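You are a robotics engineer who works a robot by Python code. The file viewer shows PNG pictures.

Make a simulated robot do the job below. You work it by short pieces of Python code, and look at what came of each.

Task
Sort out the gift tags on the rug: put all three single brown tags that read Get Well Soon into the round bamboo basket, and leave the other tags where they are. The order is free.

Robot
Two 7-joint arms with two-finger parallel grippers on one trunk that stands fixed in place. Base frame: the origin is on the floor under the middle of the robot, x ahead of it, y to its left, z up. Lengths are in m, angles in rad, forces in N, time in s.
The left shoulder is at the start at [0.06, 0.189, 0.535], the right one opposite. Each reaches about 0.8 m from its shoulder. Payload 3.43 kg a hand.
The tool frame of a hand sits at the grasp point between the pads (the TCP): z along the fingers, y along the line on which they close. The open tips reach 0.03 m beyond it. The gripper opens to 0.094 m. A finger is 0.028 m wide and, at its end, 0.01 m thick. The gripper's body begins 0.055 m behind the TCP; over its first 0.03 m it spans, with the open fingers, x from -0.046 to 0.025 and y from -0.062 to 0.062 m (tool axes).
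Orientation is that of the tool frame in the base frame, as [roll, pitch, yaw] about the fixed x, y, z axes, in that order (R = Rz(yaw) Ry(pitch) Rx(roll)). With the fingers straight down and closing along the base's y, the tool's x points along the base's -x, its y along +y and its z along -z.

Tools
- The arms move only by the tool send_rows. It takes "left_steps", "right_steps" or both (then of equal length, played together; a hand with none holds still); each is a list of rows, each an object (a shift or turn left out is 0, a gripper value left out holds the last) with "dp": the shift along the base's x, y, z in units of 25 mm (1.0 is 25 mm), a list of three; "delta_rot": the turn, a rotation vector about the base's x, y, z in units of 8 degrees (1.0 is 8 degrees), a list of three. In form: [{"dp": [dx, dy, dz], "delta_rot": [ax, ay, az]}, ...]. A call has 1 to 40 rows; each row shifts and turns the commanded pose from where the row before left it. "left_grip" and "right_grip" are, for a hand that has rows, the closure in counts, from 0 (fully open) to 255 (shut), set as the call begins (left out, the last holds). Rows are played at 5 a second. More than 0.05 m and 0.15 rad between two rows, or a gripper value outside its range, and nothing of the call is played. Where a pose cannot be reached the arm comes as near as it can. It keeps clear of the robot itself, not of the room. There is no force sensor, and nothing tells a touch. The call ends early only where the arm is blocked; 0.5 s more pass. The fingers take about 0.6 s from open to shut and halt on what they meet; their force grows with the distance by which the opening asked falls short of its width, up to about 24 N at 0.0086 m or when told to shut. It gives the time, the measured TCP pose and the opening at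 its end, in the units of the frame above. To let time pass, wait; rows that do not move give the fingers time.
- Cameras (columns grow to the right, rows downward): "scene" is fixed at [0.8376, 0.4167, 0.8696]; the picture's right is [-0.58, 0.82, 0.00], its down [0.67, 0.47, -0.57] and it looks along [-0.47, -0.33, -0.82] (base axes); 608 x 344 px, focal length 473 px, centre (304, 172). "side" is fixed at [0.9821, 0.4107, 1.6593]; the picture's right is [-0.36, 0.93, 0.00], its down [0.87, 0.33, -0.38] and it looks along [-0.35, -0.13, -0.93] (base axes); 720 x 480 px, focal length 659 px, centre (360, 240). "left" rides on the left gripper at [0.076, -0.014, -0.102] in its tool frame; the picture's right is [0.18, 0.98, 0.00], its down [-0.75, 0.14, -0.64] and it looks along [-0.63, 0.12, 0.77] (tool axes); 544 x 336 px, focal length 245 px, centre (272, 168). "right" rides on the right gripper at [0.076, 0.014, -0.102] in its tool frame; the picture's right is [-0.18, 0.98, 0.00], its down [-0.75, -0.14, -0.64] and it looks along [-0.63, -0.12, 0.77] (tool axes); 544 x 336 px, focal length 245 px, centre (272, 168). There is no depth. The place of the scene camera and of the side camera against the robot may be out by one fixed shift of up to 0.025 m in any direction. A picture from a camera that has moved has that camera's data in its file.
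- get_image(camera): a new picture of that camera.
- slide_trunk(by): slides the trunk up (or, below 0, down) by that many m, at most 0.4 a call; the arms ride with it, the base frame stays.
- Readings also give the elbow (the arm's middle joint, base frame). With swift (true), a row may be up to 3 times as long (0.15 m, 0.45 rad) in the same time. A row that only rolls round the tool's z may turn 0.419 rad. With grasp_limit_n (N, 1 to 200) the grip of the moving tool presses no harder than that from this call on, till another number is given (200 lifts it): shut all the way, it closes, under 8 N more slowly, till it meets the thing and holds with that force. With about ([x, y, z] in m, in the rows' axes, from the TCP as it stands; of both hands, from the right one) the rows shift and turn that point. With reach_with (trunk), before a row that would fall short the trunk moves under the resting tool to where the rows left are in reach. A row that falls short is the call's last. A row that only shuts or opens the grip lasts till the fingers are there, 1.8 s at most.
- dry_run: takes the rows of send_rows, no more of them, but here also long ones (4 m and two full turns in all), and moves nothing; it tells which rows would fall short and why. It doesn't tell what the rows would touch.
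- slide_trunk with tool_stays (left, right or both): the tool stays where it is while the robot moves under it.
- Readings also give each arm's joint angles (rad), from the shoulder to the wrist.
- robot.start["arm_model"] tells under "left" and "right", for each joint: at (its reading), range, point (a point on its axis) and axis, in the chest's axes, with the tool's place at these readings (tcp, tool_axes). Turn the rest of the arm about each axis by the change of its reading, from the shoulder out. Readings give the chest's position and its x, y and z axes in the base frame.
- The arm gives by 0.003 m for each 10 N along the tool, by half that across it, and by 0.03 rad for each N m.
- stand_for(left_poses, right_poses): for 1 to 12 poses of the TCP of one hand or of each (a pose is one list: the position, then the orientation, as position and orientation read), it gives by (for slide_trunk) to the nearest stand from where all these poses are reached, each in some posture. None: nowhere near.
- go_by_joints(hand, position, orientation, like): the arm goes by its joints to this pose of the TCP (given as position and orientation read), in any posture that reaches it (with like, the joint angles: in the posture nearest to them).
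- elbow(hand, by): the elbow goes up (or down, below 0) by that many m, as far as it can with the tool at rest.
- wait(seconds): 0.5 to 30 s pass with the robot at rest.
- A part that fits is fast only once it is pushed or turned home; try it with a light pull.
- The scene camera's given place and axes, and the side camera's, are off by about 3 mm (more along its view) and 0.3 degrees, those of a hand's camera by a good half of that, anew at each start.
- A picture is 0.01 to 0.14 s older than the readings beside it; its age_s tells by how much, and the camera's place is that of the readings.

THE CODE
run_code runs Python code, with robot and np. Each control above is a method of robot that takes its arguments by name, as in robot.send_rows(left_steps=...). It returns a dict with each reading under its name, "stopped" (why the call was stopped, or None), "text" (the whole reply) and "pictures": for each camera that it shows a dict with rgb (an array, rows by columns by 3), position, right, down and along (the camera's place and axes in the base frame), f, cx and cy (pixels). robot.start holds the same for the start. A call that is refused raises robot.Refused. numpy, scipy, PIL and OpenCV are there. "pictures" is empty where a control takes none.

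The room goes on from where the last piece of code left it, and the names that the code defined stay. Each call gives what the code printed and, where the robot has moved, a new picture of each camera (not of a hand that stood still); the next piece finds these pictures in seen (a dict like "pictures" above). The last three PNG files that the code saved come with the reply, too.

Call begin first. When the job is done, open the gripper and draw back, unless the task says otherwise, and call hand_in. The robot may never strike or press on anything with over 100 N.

Request:
begin()

```text
The code runs in /workdir/runs/start0.
t: 0.0
left_position: [0.3987, 0.1838, 0.3893]
left_orientation: [-3.14, -0.003, -3.141]
left_gripper_width: 0.094
left_joint angles: [-0.016, 0.234, 0.412, 1.916, 0.0, 0.579, 0.016]
left_elbow: [0.2171, 0.1866, 0.7951]
right_position: [0.5606, -0.1477, 0.388]
right_orientation: [3.141, -0.001, -3.14]
right_gripper_width: 0.0941
right_joint angles: [-0.084, 0.855, 0.007, 1.335, 0.0, 0.944, 0.084]
right_elbow: [0.3213, -0.1659, 0.7179]
trunk travel left (down, up): [-0.107, 0.883]
chest position: [0.0016, -0.0008, 0.5421]
chest axes: [[1.0, -0.0002, -0.002], [0.0002, 1.0, -0.0001], [0.002, 0.0001, 1.0]]
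at 0 s; pictures: scene, right, left, side
```

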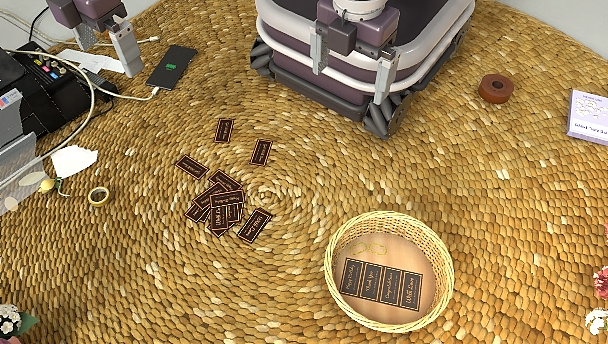

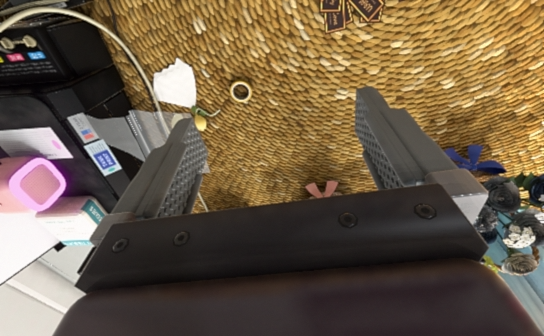

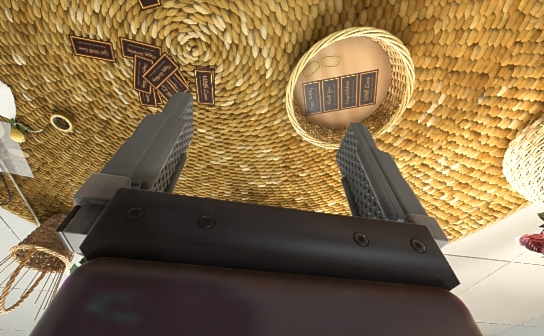

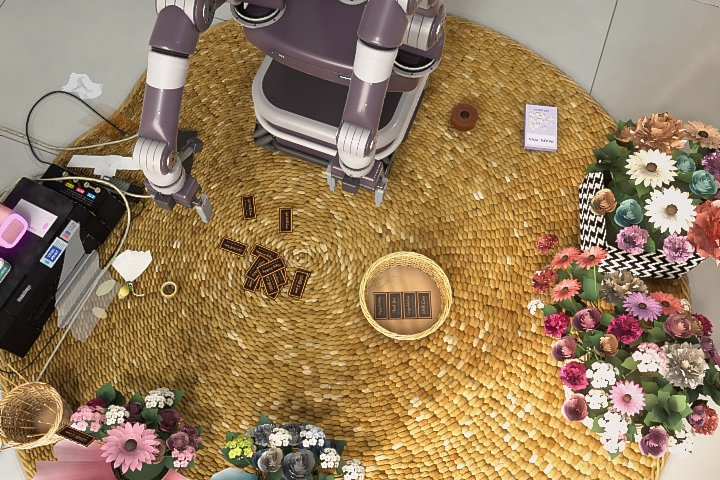

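```python
from PIL import Image
import cv2, time
S=robot.start
print(S.keys())
print(S['text'])
for k,p in S['pictures'].items():
    print(k,{a:b for a,b in p.items() if a!='rgb'})
def crop(p,box,s,name):
    im=Image.fromarray(p['rgb']).crop(box)
    im=im.resize((im.width*s,im.height*s),Image.LANCZOS); im.save(name)
crop(S['pictures']['scene'],(160,105,290,255),7,'a.png')
crop(S['pictures']['left'],(60,0,230,120),6,'b.png')
crop(S['pictures']['side'],(200,180,470,350),4,'c.png')
print(S['arm_model'])
```

```text
dict_keys(['stopped', 'text', 't', 'left_position', 'left_orientation', 'left_gripper_width', 'left_joint angles', 'left_elbow', 'right_position', 'right_orientation', 'right_gripper_width', 'right_joint angles', 'right_elbow', 'trunk travel left (down, up)', 'chest position', 'chest axes', 'pictures', 'arm_model'])
t: 0.0
left_position: [0.3987, 0.1838, 0.3893]
left_orientation: [-3.14, -0.003, -3.141]
left_gripper_width: 0.094
left_joint angles: [-0.016, 0.234, 0.412, 1.916, 0.0, 0.579, 0.016]
left_elbow: [0.2171, 0.1866, 0.7951]
right_position: [0.5606, -0.1477, 0.388]
right_orientation: [3.141, -0.001, -3.14]
right_gripper_width: 0.0941
right_joint angles: [-0.084, 0.855, 0.007, 1.335, 0.0, 0.944, 0.084]
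right_elbow: [0.3213, -0.1659, 0.7179]
trunk travel left (down, up): [-0.107, 0.883]
chest position: [0.0016, -0.0008, 0.5421]
chest axes: [[1.0, -0.0002, -0.002], [0.0002, 1.0, -0.0001], [0.002, 0.0001, 1.0]]
scene {'position': array([0.8376, 0.4167, 0.8696]), 'right': array([-0.5765,  0.8171,  0.    ]), 'down': array([ 0.6711,  0.4735, -0.5705]), 'along': array([-0.4662, -0.3289, -0.8213]), 'f': 472.6, 'cx': 304.0, 'cy': 172.0, 'age_s': 0.088}
right {'position': array([ 0.4866, -0.1336,  0.4904]), 'right': array([1.848e-01, 9.828e-01, 2.000e-04]), 'down': array([ 0.7553, -0.1422,  0.6397]), 'along': array([ 0.6288, -0.1181, -0.7686]), 'f': 244.7, 'cx': 272.0, 'cy': 168.0, 'age_s': 0.084}
left {'position': array([0.3225, 0.1687, 0.4919]), 'right': array([-0.1835,  0.983 , -0.001 ]), 'down': array([0.7534, 0.1413, 0.6421]), 'along': array([ 0.6314,  0.117 , -0.7665]), 'f': 244.7, 'cx': 272.0, 'cy': 168.0, 'age_s': 0.079}
side {'position': array([0.9821, 0.4107, 1.6593]), 'right': array([-0.3561,  0.9345,  0.    ]), 'down': array([ 0.8655,  0.3298, -0.377 ]), 'along': array([-0.3523, -0.1342, -0.9262]), 'f': 659.4, 'cx': 360.0, 'cy': 240.0, 'age_s': 0.095}
{'left': {'at': [-0.01606, 0.23387, 0.41172, 1.91637, -0.00017, 0.57893, 0.01588], 'range': [[-2.25147, 2.25147], [-0.31416, 2.70526], [-0.45379, 1.65806], [0.03491, 2.56563], [-2.86234, 2.86234], [-2.00713, 0.95993], [-3.00197, 3.00197]], 'point': [[0.0592, 0.1888, -0.1075], [0.059, 0.1888, -0.0075], [0.0954, 0.1882, 0.1471], [0.2184, 0.1862, 0.2533], [0.2949, 0.185, 0.2], [0.396, 0.1834, 0.0463], [0.3962, 0.1834, -0.0237]], 'axis': [[-0.002, -0.0001, 1.0], [0.016, 0.9999, 0.0001], [0.016, 0.9999, 0.0001], [0.016, 0.9999, 0.0001], [-0.5494, 0.0087, 0.8355], [0.0162, 0.9999, 0.0002], [-0.0028, -0.0002, 1.0]], 'slides':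 [False, False, False, False, False, False, False], 'tcp': [0.3965, 0.1834, -0.1587], 'tool_axes': [[-1.0, 0.0002, -0.0028], [0.0002, 1.0, 0.0002], [0.0028, 0.0002, -1.0]]}, 'right': {'at': [-0.08412, 0.85469, 0.00698, 1.33518, -0.00017, 0.9437, 0.08447], 'range': [[-2.25147, 2.25147], [-0.31416, 2.70526], [-0.45379, 1.65806], [0.03491, 2.56563], [-2.86234, 2.86234], [-2.00713, 0.95993], [-3.00197, 3.00197]], 'point': [[0.0592, -0.1889, -0.1075], [0.059, -0.1889, -0.0075], [0.1781, -0.1788, 0.097], [0.3205, -0.1668, 0.1743], [0.4107, -0.1592, 0.1519], [0.5594, -0.1466, 0.0444], [0.5596, -0.1466, -0.0256]], 'axis': [[0.002, 0.0001, -1.0], [-0.0841, 0.9965, -0.0001], [-0.0841, 0.9965, -0.0001], [-0.0841, 0.9965, -0.0001], [0.8086, 0.0682, -0.5843], [-0.0842, 0.9964, -0.0002], [0.003, 0.0001, -1.0]], 'slides': [False, False, False, False, False, False, False], 'tcp': [0.56, -0.1466, -0.1606], 'tool_axes': [[-1.0, 0.0001, -0.003], [0.0001, 1.0, 0.0001], [0.003, 0.0001, -1.0]]}}
at 0 s; pictures: a.png, b.png, c.png
```

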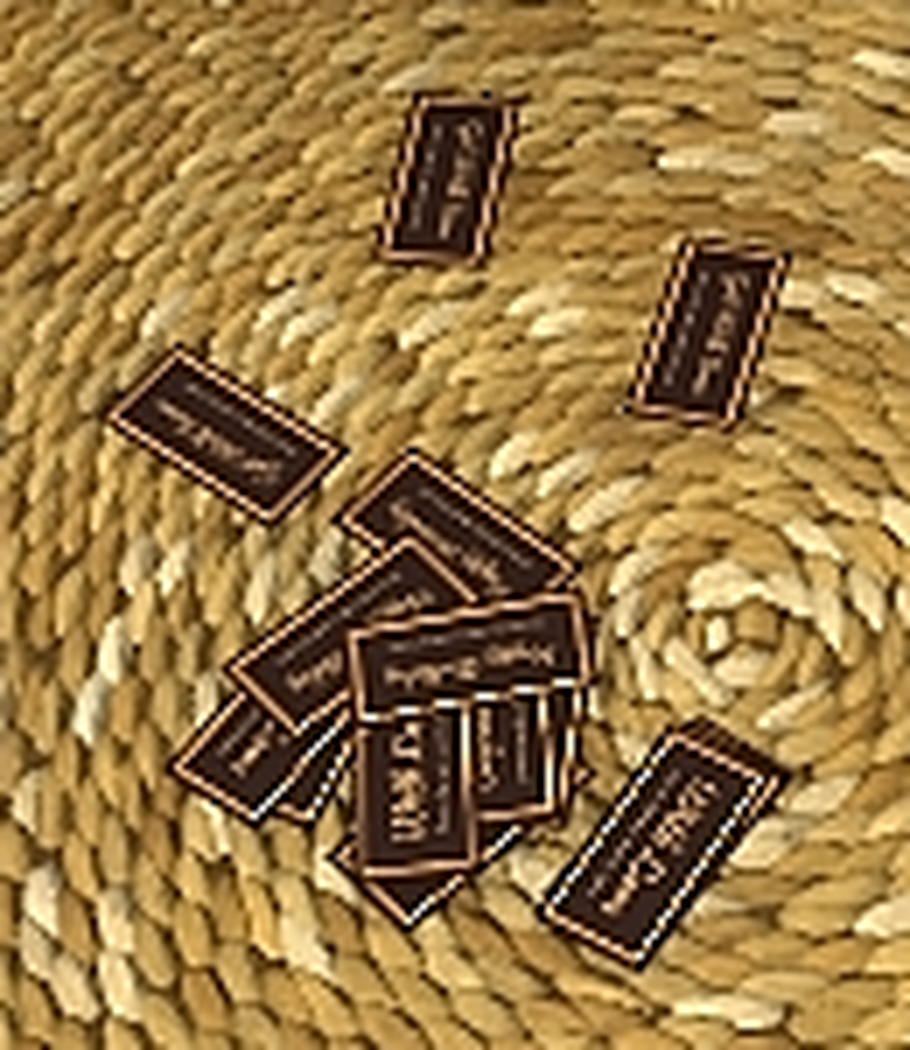

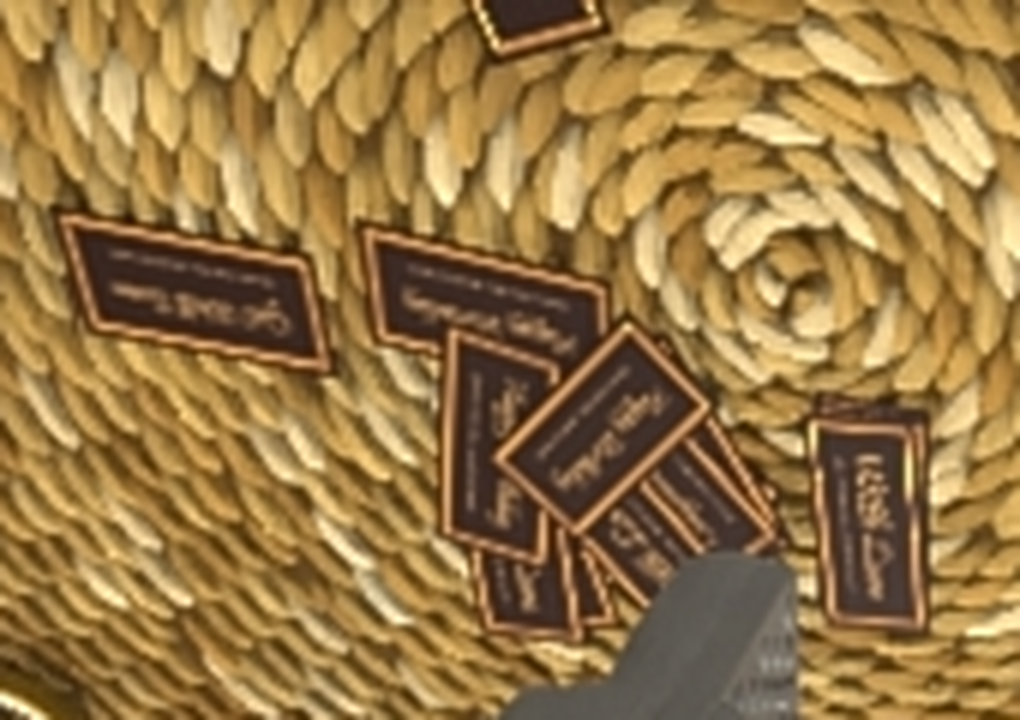

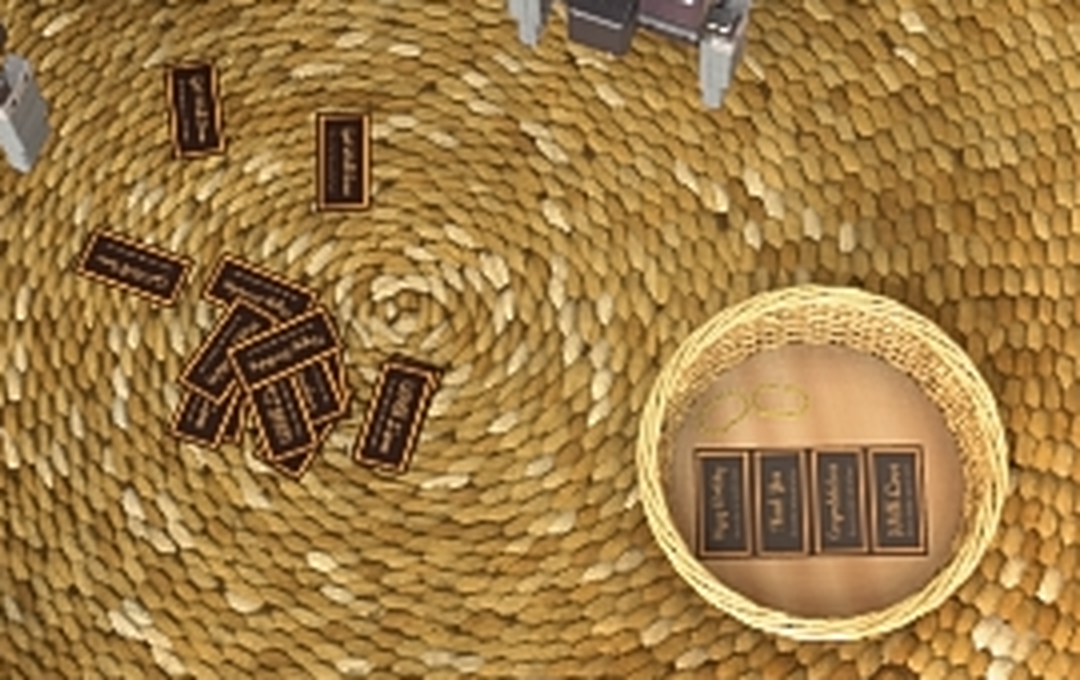

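```python
from scipy.spatial.transform import Rotation as Rot
np.set_printoptions(precision=4,suppress=True)
def ray(p,u,v):
    d=np.array(p['along'])+np.array(p['right'])*(u-p['cx'])/p['f']+np.array(p['down'])*(v-p['cy'])/p['f']
    return np.array(p['position']),d/np.linalg.norm(d)
def onz(p,u,v,z=0):
    o,d=ray(p,u,v); return o+d*(z-o[2])/d[2]
def proj(p,X):
    d=np.array(X)-p['position']; z=d@p['along']
    return np.array([p['cx']+p['f']*(d@p['right'])/z,p['cy']+p['f']*(d@p['down'])/z])
def tri(rs):
    A=np.zeros((3,3));b=np.zeros(3)
    for o,d in rs:
        M=np.eye(3)-np.outer(d,d);A+=M;b+=M@o
    X=np.linalg.solve(A,b)
    return X,[np.linalg.norm(np.cross(X-o,d)) for o,d in rs]
P=S['pictures']
sc=lambda x,y:(160+x/7,105+y/7)
sd=lambda x,y:(200+x/4,180+y/4)
lf=lambda x,y:(60+x/6,y/6)
for nm,a,b in [('A',sc(449,180),sd(195,110)),('B',sc(708,333),sd(343,161)),('C',sc(227,434),sd(134,267)),('WL',sc(660,850),sd(395,418))]:
    print(nm,onz(P['scene'],*a),onz(P['side'],*b),tri([ray(P['scene'],*a),ray(P['side'],*b)]))
print('C',tri([ray(P['scene'],*sc(227,434)),ray(P['side'],*sd(134,267)),ray(P['left'],*lf(196,292))]))
for c in [(415,95),(515,100),(485,263),(380,257)]: print('A',onz(P['scene'],*sc(*c),0.01))
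for c in [(686,238),(790,256),(735,427),(627,408)]: print('B',onz(P['scene'],*sc(*c),0.01))
for c in [(180,347),(347,452),(273,523),(107,414)]: print('C',onz(P['scene'],*sc(*c),0.01))
crop(P['side'],(0,370,160,480),6,'a.png')
crop(P['scene'],(310,200,470,344),6,'b.png')
```

```text
A [ 0.3558 -0.1563  0.    ] [ 0.3699 -0.1526  0.    ] (array([ 0.3745, -0.1418,  0.0251]), [np.float64(0.005099925321510276), np.float64(0.005099925321510186)])
B [ 0.3564 -0.0438  0.    ] [ 0.3689 -0.0414  0.    ] (array([ 0.375 , -0.0318,  0.0266]), [np.float64(0.004361130030139988), np.float64(0.004361130030140082)])
C [ 0.4779 -0.1452 -0.    ] [ 0.4913 -0.1425  0.    ] (array([ 0.4912, -0.1347,  0.0184]), [np.float64(0.005692214072633292), np.float64(0.005692214072633403)])
WL [0.5158 0.0634 0.    ] [0.5273 0.0642 0.    ] (array([0.529 , 0.071 , 0.0231]), [np.float64(0.00498468474814523), np.float64(0.004984684748145173)])
C (array([ 0.4945, -0.1287,  0.0248]), [np.float64(0.005942682842597882), np.float64(0.006883202486641534), np.float64(0.005523316939300803)])
A [ 0.3393 -0.184   0.01  ]
A [ 0.3212 -0.1545  0.01  ]
A [ 0.3816 -0.1167  0.01  ]
A [ 0.3997 -0.1467  0.01  ]
B [ 0.335  -0.0689  0.01  ]
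B [ 0.3211 -0.0361  0.01  ]
B [ 0.3866 -0.0081  0.01  ]
B [ 0.4006 -0.041   0.01  ]
C [ 0.4652 -0.175   0.01  ]
C [ 0.4653 -0.1028  0.01  ]
C [ 0.499  -0.1036  0.01  ]
C [ 0.4984 -0.1755  0.01  ]
at 0 s; pictures: a.png, b.png
```

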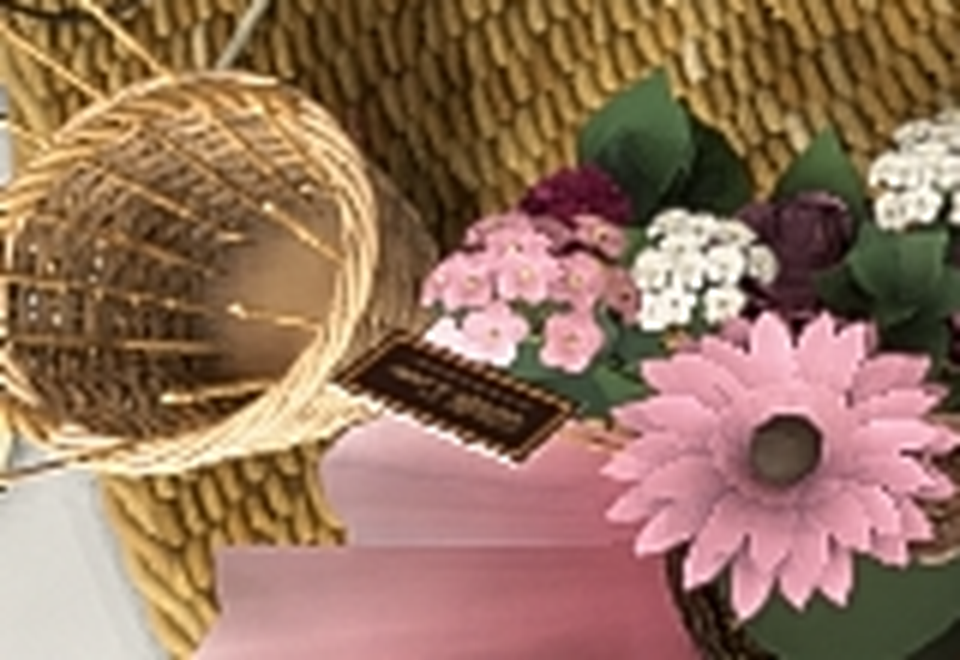

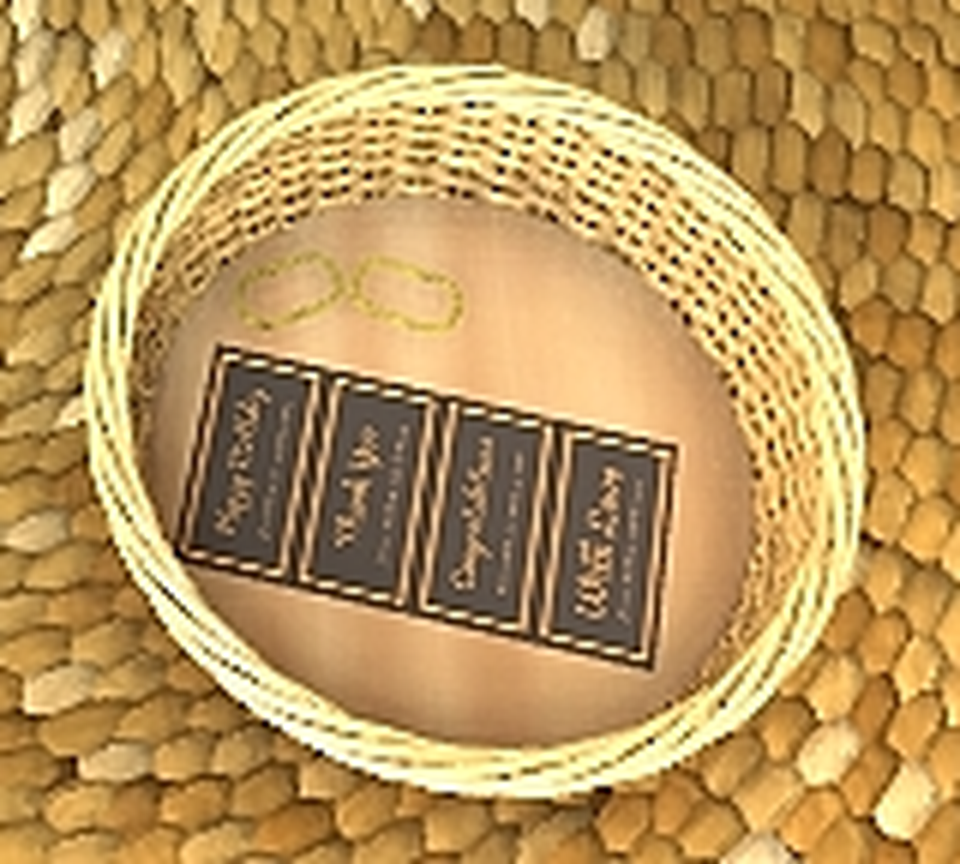

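```python
crop(P['scene'],(230,0,490,150),4,'a.png')
crop(P['side'],(230,30,450,220),5,'b.png')
print('wheel side',onz(P['side'],258,163,0.02),onz(P['side'],345,188,0.02))
print('wheel scene',onz(P['scene'],262,78,0.02),onz(P['scene'],385,138,0.02))
for z in (0.06,0.08,0.1):
    for nm,pts in (('scene',[(324,262),(454,277),(385,211),(397,333)]),('side',[(359,295),(452,297),(405,251),(407,340)])):
        print(z,nm,[onz(P[nm],*q,z)[:2] for q in pts])
print(robot.stand_for(right_poses=[[0.365,-0.15,0.04,np.pi,0,np.pi+0.54],[0.365,-0.04,0.04,np.pi,0,np.pi+0.4],[0.485,-0.14,0.04,np.pi,0,np.pi/2],[0.47,0.28,0.1,np.pi,0,np.pi]])['text'])
```

```text
wheel side [ 0.242  -0.1789  0.02  ] [0.2279 0.0789 0.02  ]
wheel scene [ 0.1793 -0.1783  0.02  ] [0.1698 0.174  0.02  ]
0.06 scene [array([0.5218, 0.239 ]), array([0.4106, 0.4471]), array([0.3625, 0.2771]), array([0.5578, 0.4113])]
0.06 side [array([0.5152, 0.2302]), array([0.4364, 0.4519]), array([0.361 , 0.2993]), array([0.5813, 0.3821])]
0.08 scene [array([0.5296, 0.2434]), array([0.4211, 0.4464]), array([0.3742, 0.2805]), array([0.5647, 0.4114])]
0.08 side [array([0.521 , 0.2324]), array([0.4432, 0.4514]), array([0.3687, 0.3007]), array([0.5863, 0.3825])]
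0.1 scene [array([0.5374, 0.2478]), array([0.4317, 0.4456]), array([0.3859, 0.284 ]), array([0.5716, 0.4115])]
0.1 side [array([0.5269, 0.2347]), array([0.45  , 0.4509]), array([0.3765, 0.3021]), array([0.5914, 0.3828])]
by: None
at 0 s; pictures: scene, side, a.png, b.png
```

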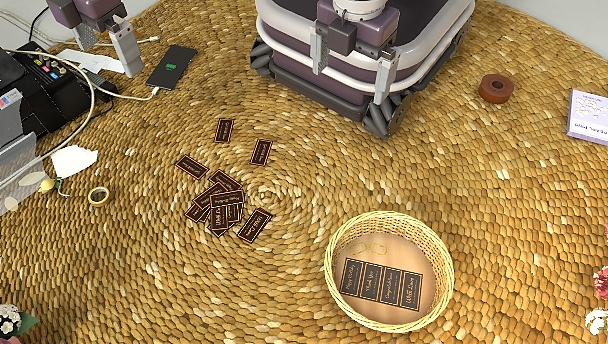

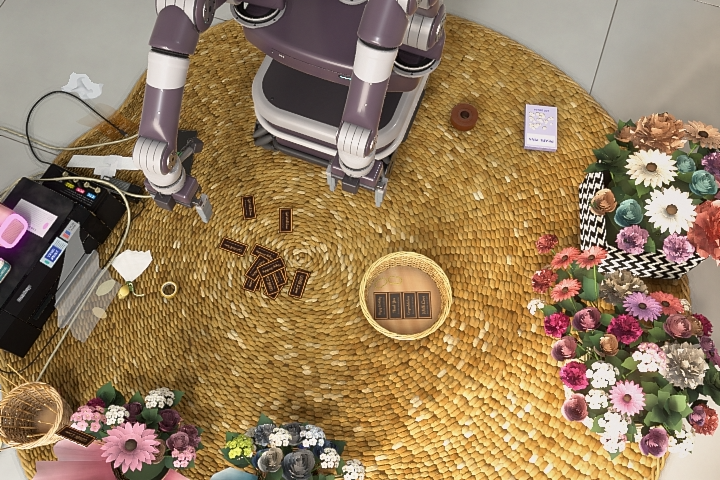

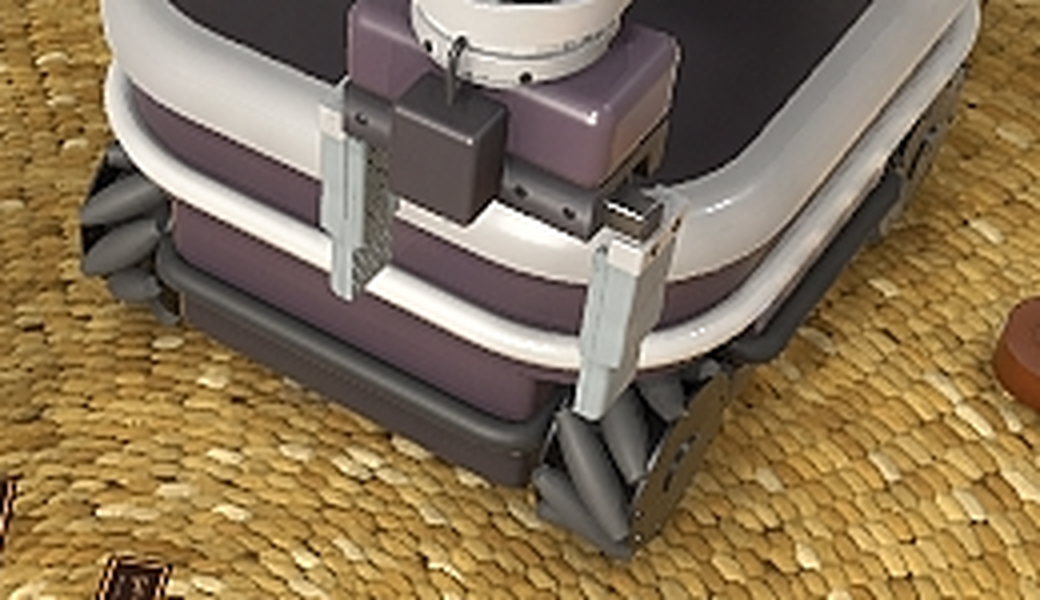

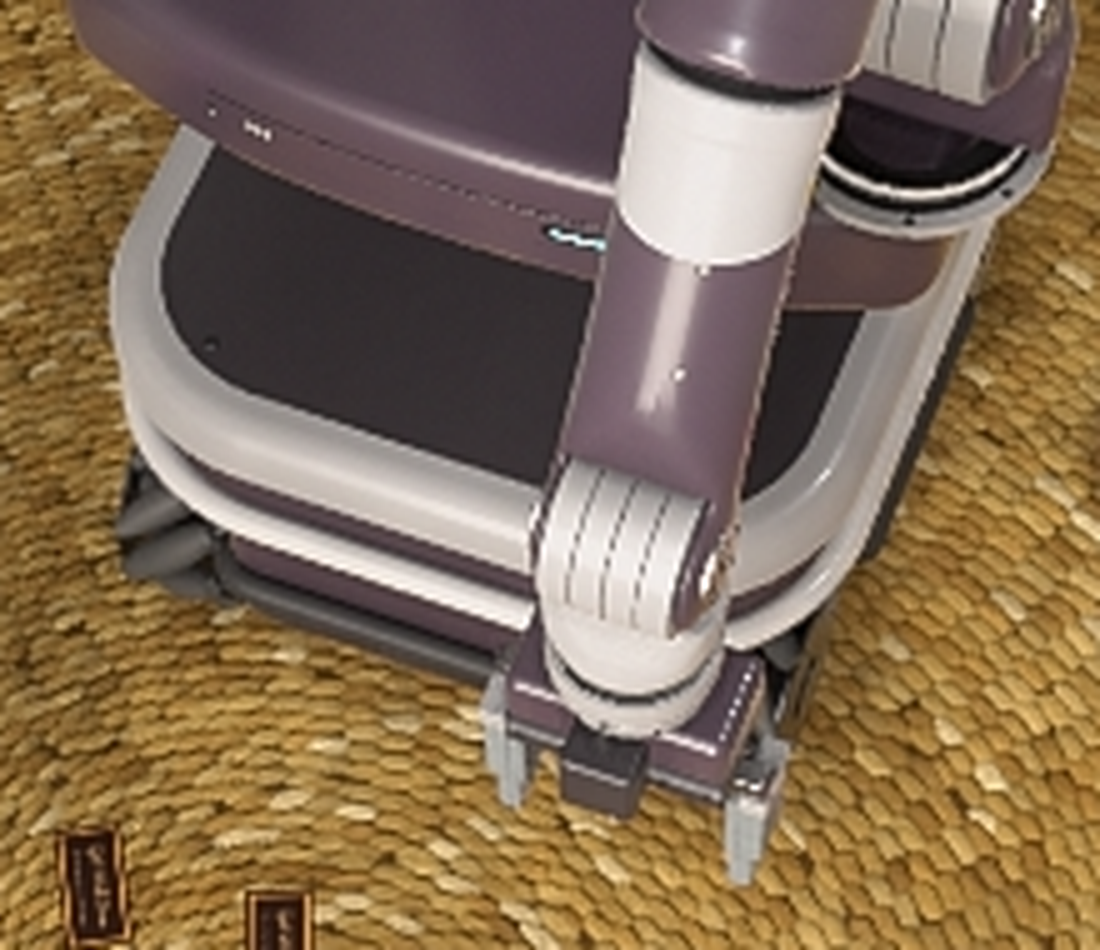

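```python
T={'A':(0.365,-0.15,0.54),'B':(0.365,-0.04,0.40),'C':(0.487,-0.137,np.pi/2)}
for h in ('left','right'):
    for k,(x,y,a) in T.items():
        for aa in (a,a-np.pi):
            r=robot.stand_for(**{h+'_poses':[[x,y,0.035,np.pi,0,np.pi+aa]]})
            print(h,k,round(aa,2),r['text'].replace('\n',' '))
    for q in [(0.45,0.30,0.14),(0.43,0.32,0.06),(0.48,0.34,0.06)]:
        r=robot.stand_for(**{h+'_poses':[[*q,np.pi,0,np.pi]]})
        print(h,q,r['text'].replace('\n',' '))
```

```text
left A 0.54 by: -0.1
left A -2.6 by: -0.1
left B 0.4 by: -0.1
left B -2.74 by: -0.1
left C 1.57 by: None
left C -1.57 by: None
left (0.45, 0.3, 0.14) by: 0.0
left (0.43, 0.32, 0.06) by: 0.0
left (0.48, 0.34, 0.06) by: -0.1
right A 0.54 by: 0.0
right A -2.6 by: 0.0
right B 0.4 by: 0.0
right B -2.74 by: 0.0
right C 1.57 by: -0.1
right C -1.57 by: -0.1
right (0.45, 0.3, 0.14) by: None
right (0.43, 0.32, 0.06) by: None
right (0.48, 0.34, 0.06) by: None
at 0 s; pictures: scene, side
```

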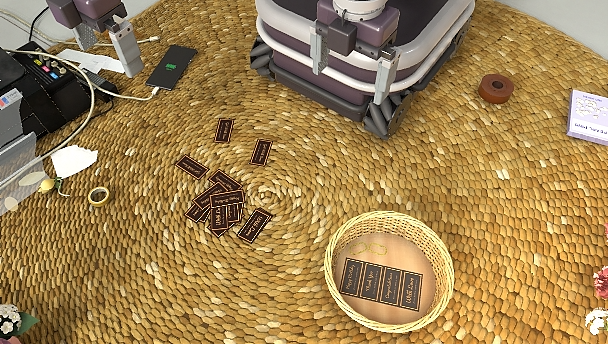

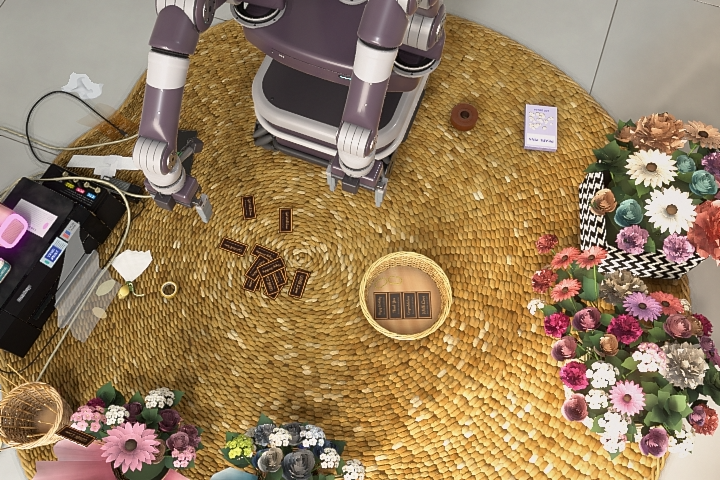

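```python
state={}
def upd(r):
    for k,v in r.items():
        if k not in('pictures','text'): state[k]=v
    return r
upd(S)
def Rm(o): return Rot.from_euler('xyz',o)
def down(a,tilt=None):
    R=Rm([np.pi,0,np.pi+a])
    return R
cmd={h:(np.array(S[h+'_position']),Rm(S[h+'_orientation'])) for h in('left','right')}
def sync(h): cmd[h]=(np.array(state[h+'_position']),Rm(state[h+'_orientation']))
def rows_to(p0,R0,p,R,step=0.025,rstep=0.1):
    dp=np.array(p)-p0; rv=(R*R0.inv()).as_rotvec()
    n=int(max(1,np.ceil(np.linalg.norm(dp)/step),np.ceil(np.linalg.norm(rv)/rstep)))
    return [{'dp':list(map(float,dp/n/0.025)),'delta_rot':list(map(float,rv/n/np.radians(8)))} for _ in range(n)]
def show(r,h):
    print('t',r['t'],'stopped',r['stopped'],h,r[h+'_position'],r[h+'_orientation'],'w',r[h+'_gripper_width'],'q',r[h+'_joint angles'],'chest',r['chest position'][2])
def move(h,p,R=None,step=0.025,rstep=0.1,grip=None,dry=False,**kw):
    p0,R0=cmd[h]
    if R is None:R=R0
    rows=rows_to(p0,R0,p,R,step,rstep)
    if dry:
        r=robot.dry_run(**{h+'_steps':rows}); print(r['text']); return r
    assert len(rows)<=40
    a={h+'_steps':rows}
    if grip is not None:a[h+'_grip']=grip
    r=upd(robot.send_rows(**a,**kw))
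    cmd[h]=(np.array(p,float),R)
    if r['stopped']: sync(h)
    show(r,h)
    return r
r=upd(robot.slide_trunk(by=-0.1)); print(r['text'])
sync('left');sync('right')
move('right',[0.37,-0.11,0.16],down(0),dry=True)
r=move('right',[0.37,-0.11,0.16],down(0))
print(r['text'])
```

```text
t: 1.8
left_position: [0.3983, 0.1832, 0.292]
left_orientation: [-3.14, -0.003, -3.141]
left_gripper_width: 0.094
left_joint angles: [-0.016, 0.234, 0.422, 1.909, 0.0, 0.578, 0.016]
left_elbow: [0.2191, 0.1865, 0.6985]
right_position: [0.5622, -0.1458, 0.2868]
right_orientation: [3.141, -0.001, -3.14]
right_gripper_width: 0.0941
right_joint angles: [-0.086, 0.86, 0.005, 1.335, 0.0, 0.941, 0.086]
right_elbow: [0.3232, -0.1663, 0.6166]
trunk travel left (down, up): [-0.007, 0.983]
chest position: [-0.0006, -0.0004, 0.4443]
chest axes: [[1.0, 0.0, -0.002], [0.0, 1.0, -0.0001], [0.002, 0.0001, 1.0]]
every row is in reach
t 4.8 stopped None right [0.3683, -0.1108, 0.158] [3.141, -0.001, -3.14] w 0.0941 q [-0.248, 0.616, 0.407, 1.974, 0.0, 0.145, 0.248] chest 0.4443
t: 4.8
left_position: [0.3983, 0.1833, 0.2915]
left_orientation: [-3.14, -0.003, -3.141]
left_gripper_width: 0.094
left_joint angles: [-0.016, 0.236, 0.422, 1.908, 0.0, 0.576, 0.016]
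left_elbow: [0.2221, 0.1851, 0.6957]
right_position: [0.3683, -0.1108, 0.158]
right_orientation: [3.141, -0.001, -3.14]
right_gripper_width: 0.0941
right_joint angles: [-0.248, 0.616, 0.407, 1.974, 0.0, 0.145, 0.248]
right_elbow: [0.2977, -0.1271, 0.6211]
right joints allow a turn about the tool's z of: [2.618, -3.142]
trunk travel left (down, up): [-0.007, 0.983]
chest position: [-0.0008, -0.0003, 0.4443]
chest axes: [[1.0, 0.0, -0.0016], [0.0, 1.0, -0.0002], [0.0016, 0.0002, 1.0]]
at 5 s; pictures: scene, right, left, side
```

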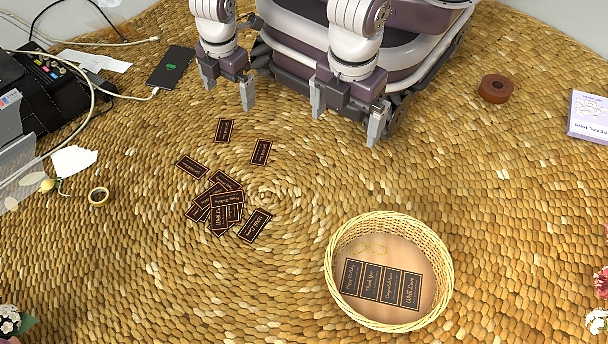

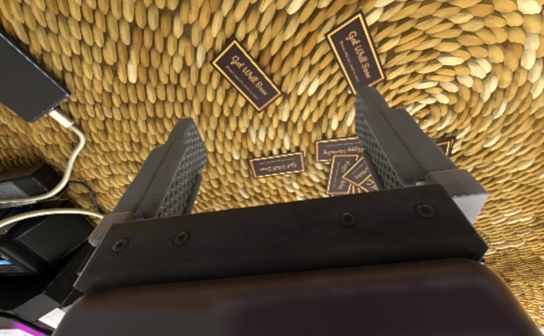

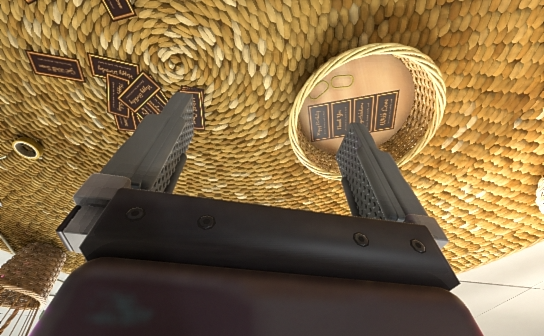

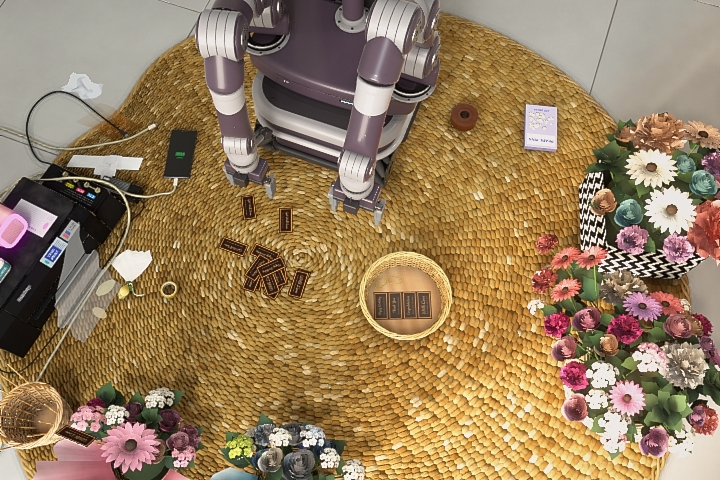

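```python
V={}
V['r1']=seen['right']; V['l1']=seen['left']
def pic(c): 
    r=robot.get_image(camera=c); return r['pictures'][c]
move('right',[0.365,-0.15,0.09],down(0.5)); V['r2']=pic('right')
move('right',[0.40,-0.15,0.12],down(0.3))
move('right',[0.48,-0.145,0.10],down(0.0)); V['r3']=pic('right')
crop(V['r1'],(190,0,420,200),4,'a.png')
crop(V['r2'],(100,0,440,220),3,'b.png')
crop(V['r3'],(100,0,440,220),3,'c.png')
```

```text
t 6.5 stopped None right [0.3657, -0.1497, 0.0885] [3.137, 0.0, -2.639] w 0.0941 q [-0.124, 0.822, 0.454, 1.885, -0.182, -0.021, -0.195] chest 0.4443
t 7.4 stopped None right [0.4, -0.1513, 0.1196] [-3.141, -0.001, -2.843] w 0.0941 q [-0.113, 0.796, 0.354, 1.862, -0.021, 0.129, -0.166] chest 0.4443
t 8.9 stopped None right [0.48, -0.1451, 0.0987] [-3.14, -0.003, 3.141] w 0.0941 q [-0.103, 1.005, 0.241, 1.543, -0.007, 0.351, 0.108] chest 0.4443
at 9 s; pictures: scene, right, side, a.png, b.png, c.png
```

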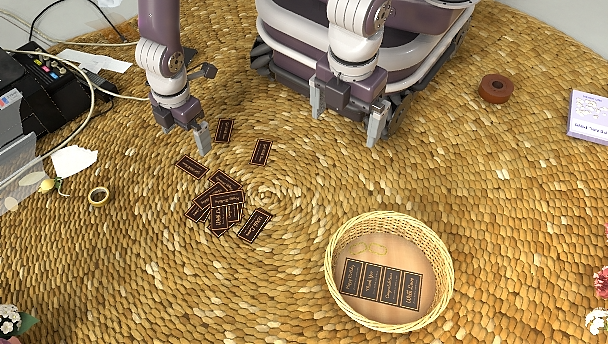

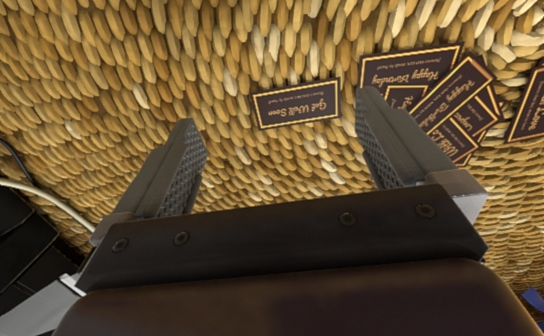

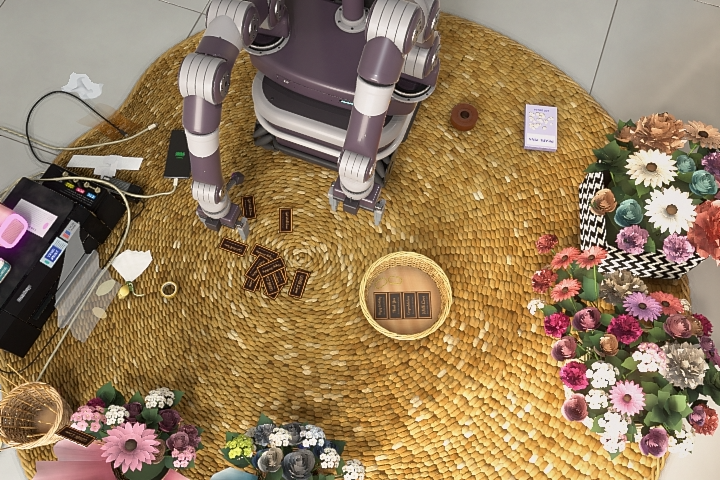

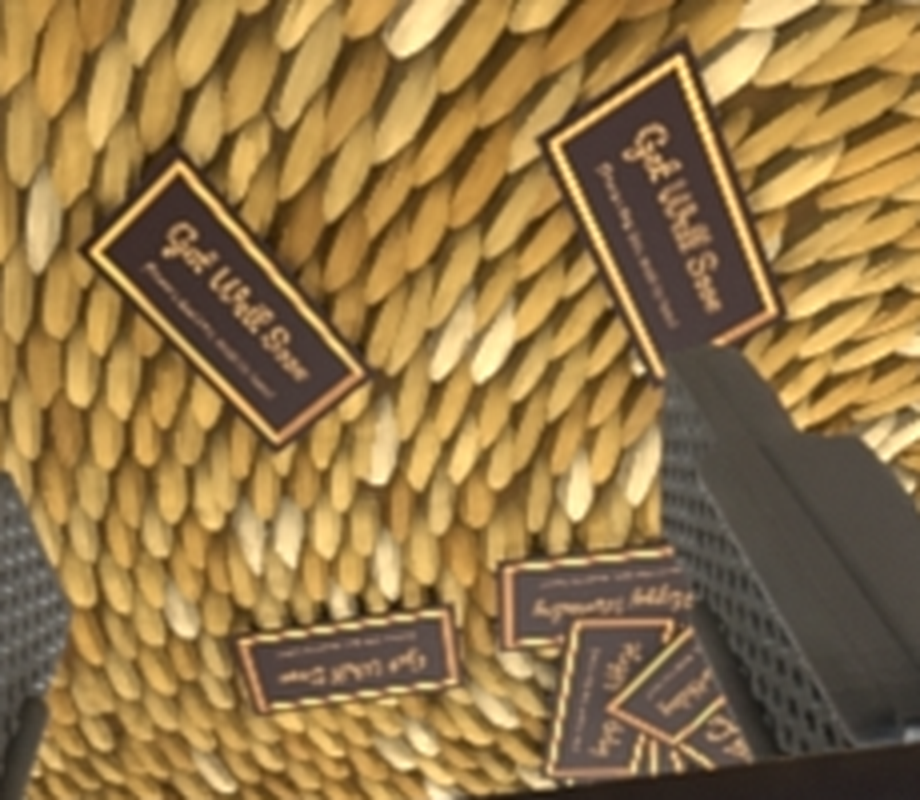

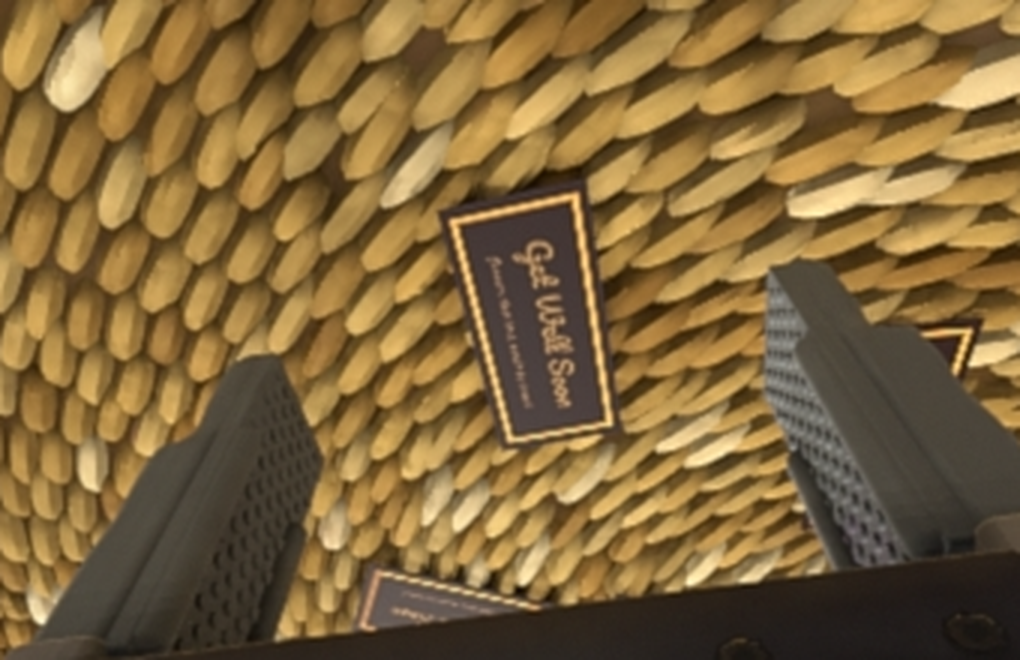

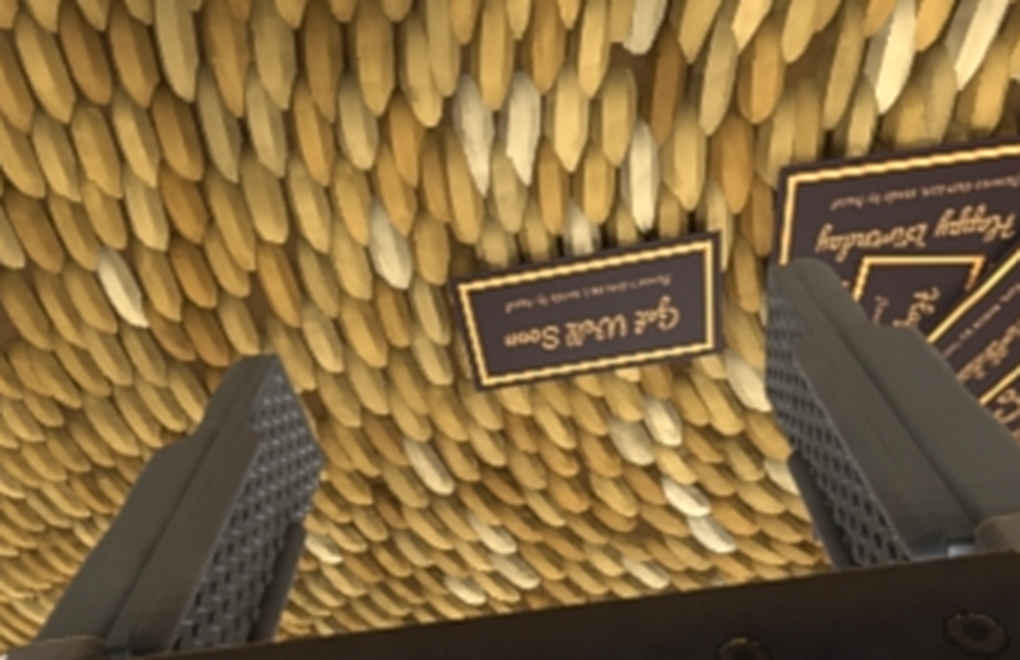

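```python
a1=lambda x,y:(190+x/4,y/4); a2=lambda x,y:(100+x/3,y/3)
A1=[(79,250),(176,146),(375,378),(277,451)]; A2=[(440,210),(584,179),(622,435),(503,451)]
for q1,q2 in zip(A1,A2): print('A',tri([ray(V['r1'],*a1(*q1)),ray(V['r2'],*a2(*q2))]))
C1=[(234,635),(455,601),(461,686),(254,715)]; C3=[(451,279),(720,230),(722,354),(477,394)]
for q1,q2 in zip(C1,C3): print('C',tri([ray(V['r1'],*a1(*q1)),ray(V['r3'],*a2(*q2))]))
# plane sweep on rug texture
def ortho(p,x0,x1,y0,y1,z,res=0.0005):
    xs=np.arange(x0,x1,res); ys=np.arange(y0,y1,res)
    X,Y=np.meshgrid(xs,ys,indexing='ij')
    D=np.stack([X,Y,np.full_like(X,z)],-1)-p['position']
    zz=D@p['along']; u=p['cx']+p['f']*(D@p['right'])/zz-0.5; v=p['cy']+p['f']*(D@p['down'])/zz-0.5
    return cv2.remap(p['rgb'],u.astype(np.float32),v.astype(np.float32),cv2.INTER_CUBIC)
def sweep(p,q,box,zs):
    out=[]
    for z in zs:
        a=ortho(p,*box,z).astype(np.float32).mean(2); b=ortho(q,*box,z).astype(np.float32).mean(2)
        m=10
        c=cv2.matchTemplate(a,b[m:-m,m:-m],cv2.TM_CCOEFF_NORMED); i=np.unravel_index(c.argmax(),c.shape)
        out.append((round(z,4),round(float(c[m,m]),3),round(float(c.max()),3),int(i[0]-m),int(i[1]-m)))
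    return out
for o in sweep(V['r1'],V['r2'],(0.32,0.42,-0.19,-0.11),np.arange(0,0.03,0.002)):print(o)
for o in sweep(V['r1'],V['r3'],(0.44,0.52,-0.19,-0.10),np.arange(0,0.03,0.002)):print(o)
```

```text
A (array([ 0.3572, -0.1732,  0.0016]), [np.float64(3.357292357044653e-05), np.float64(3.357292357056438e-05)])
A (array([ 0.3385, -0.1418,  0.0038]), [np.float64(8.111271366087797e-05), np.float64(8.111271366093237e-05)])
A (array([ 0.4026, -0.1043,  0.0071]), [np.float64(0.0003482562389078205), np.float64(0.0003482562389078967)])
A (array([ 0.421 , -0.1359,  0.0039]), [np.float64(0.0009056568849737573), np.float64(0.0009056568849738846)])
C (array([ 0.4805, -0.1642,  0.0069]), [np.float64(0.0009262084513869794), np.float64(0.000926208451387041)])
C (array([ 0.4816, -0.0911,  0.0045]), [np.float64(0.0007305993924997793), np.float64(0.000730599392499749)])
C (array([ 0.5177, -0.092 ,  0.0057]), [np.float64(0.0002847617460255329), np.float64(0.00028476174602557933)])
C (array([ 0.5198, -0.1664,  0.0029]), [np.float64(0.00031384300171737603), np.float64(0.0003138430017174441)])
(np.float64(0.0), 0.849, 0.883, -1, -1)
(np.float64(0.002), 0.876, 0.876, 0, 0)
(np.float64(0.004), 0.776, 0.887, 0, 2)
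(np.float64(0.006), 0.573, 0.889, 0, 3)
(np.float64(0.008), 0.326, 0.884, 1, 4)
(np.float64(0.01), 0.103, 0.888, 1, 6)
(np.float64(0.012), -0.049, 0.883, 2, 7)
(np.float64(0.014), -0.121, 0.871, 2, 8)
(np.float64(0.016), -0.133, 0.866, 3, 10)
(np.float64(0.018), -0.11, 0.792, 3, 10)
(np.float64(0.02), -0.065, 0.587, 3, 10)
(np.float64(0.022), 0.0, 0.376, 6, 10)
(np.float64(0.024), 0.083, 0.345, 10, 10)
(np.float64(0.026), 0.172, 0.335, -10, 7)
(np.float64(0.028), 0.254, 0.348, -10, 9)
(np.float64(0.0), 0.669, 0.927, 5, 1)
(np.float64(0.002), 0.711, 0.918, 4, 2)
(np.float64(0.004), 0.739, 0.918, 2, 2)
(np.float64(0.006), 0.766, 0.911, 1, 3)
(np.float64(0.008), 0.752, 0.911, 0, 3)
(np.float64(0.01), 0.686, 0.901, -1, 3)
(np.float64(0.012), 0.567, 0.901, -3, 4)
(np.float64(0.014), 0.433, 0.898, -4, 4)
(np.float64(0.016), 0.318, 0.894, -5, 5)
(np.float64(0.018), 0.242, 0.885, -6, 5)
(np.float64(0.02), 0.205, 0.881, -8, 6)
(np.float64(0.022), 0.194, 0.877, -9, 6)
(np.float64(0.024), 0.195, 0.861, -10, 6)
(np.float64(0.026), 0.204, 0.8, -10, 7)
(np.float64(0.028), 0.216, 0.677, -10, 7)
at 9 s; pictures: none, as the robot has not moved
```

```python
move('left',[0.42,0.34,0.24],down(0)); V['l2']=pic('left')
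move('right',[0.50,-0.1285,0.10],down(np.radians(89)),grip=90); V['r4']=pic('right')
move('right',[0.50,-0.1285,0.055],step=0.012); robot.wait(seconds=0.5); V['r5']=pic('right')
crop(V['r4'],(100,0,440,220),3,'b.png')
crop(V['r5'],(100,0,440,220),3,'c.png')
```

```text
t 10.6 stopped None left [0.4176, 0.3416, 0.2377] [-3.138, -0.002, 3.14] w 0.094 q [0.403, 0.476, 0.426, 1.689, 0.005, 0.552, -0.408] chest 0.4443
t 14.2 stopped None right [0.4997, -0.1291, 0.0982] [3.14, 0.002, -1.587] w 0.061 q [-0.133, 1.052, 0.225, 1.435, 0.007, 0.433, -1.428] chest 0.4443
t 15.3 stopped None right [0.4998, -0.1293, 0.0555] [3.137, 0.002, -1.591] w 0.061 q [-0.133, 1.176, 0.234, 1.34, 0.009, 0.393, -1.426] chest 0.4443
at 16 s; pictures: scene, right, left, side, b.png, c.png
```

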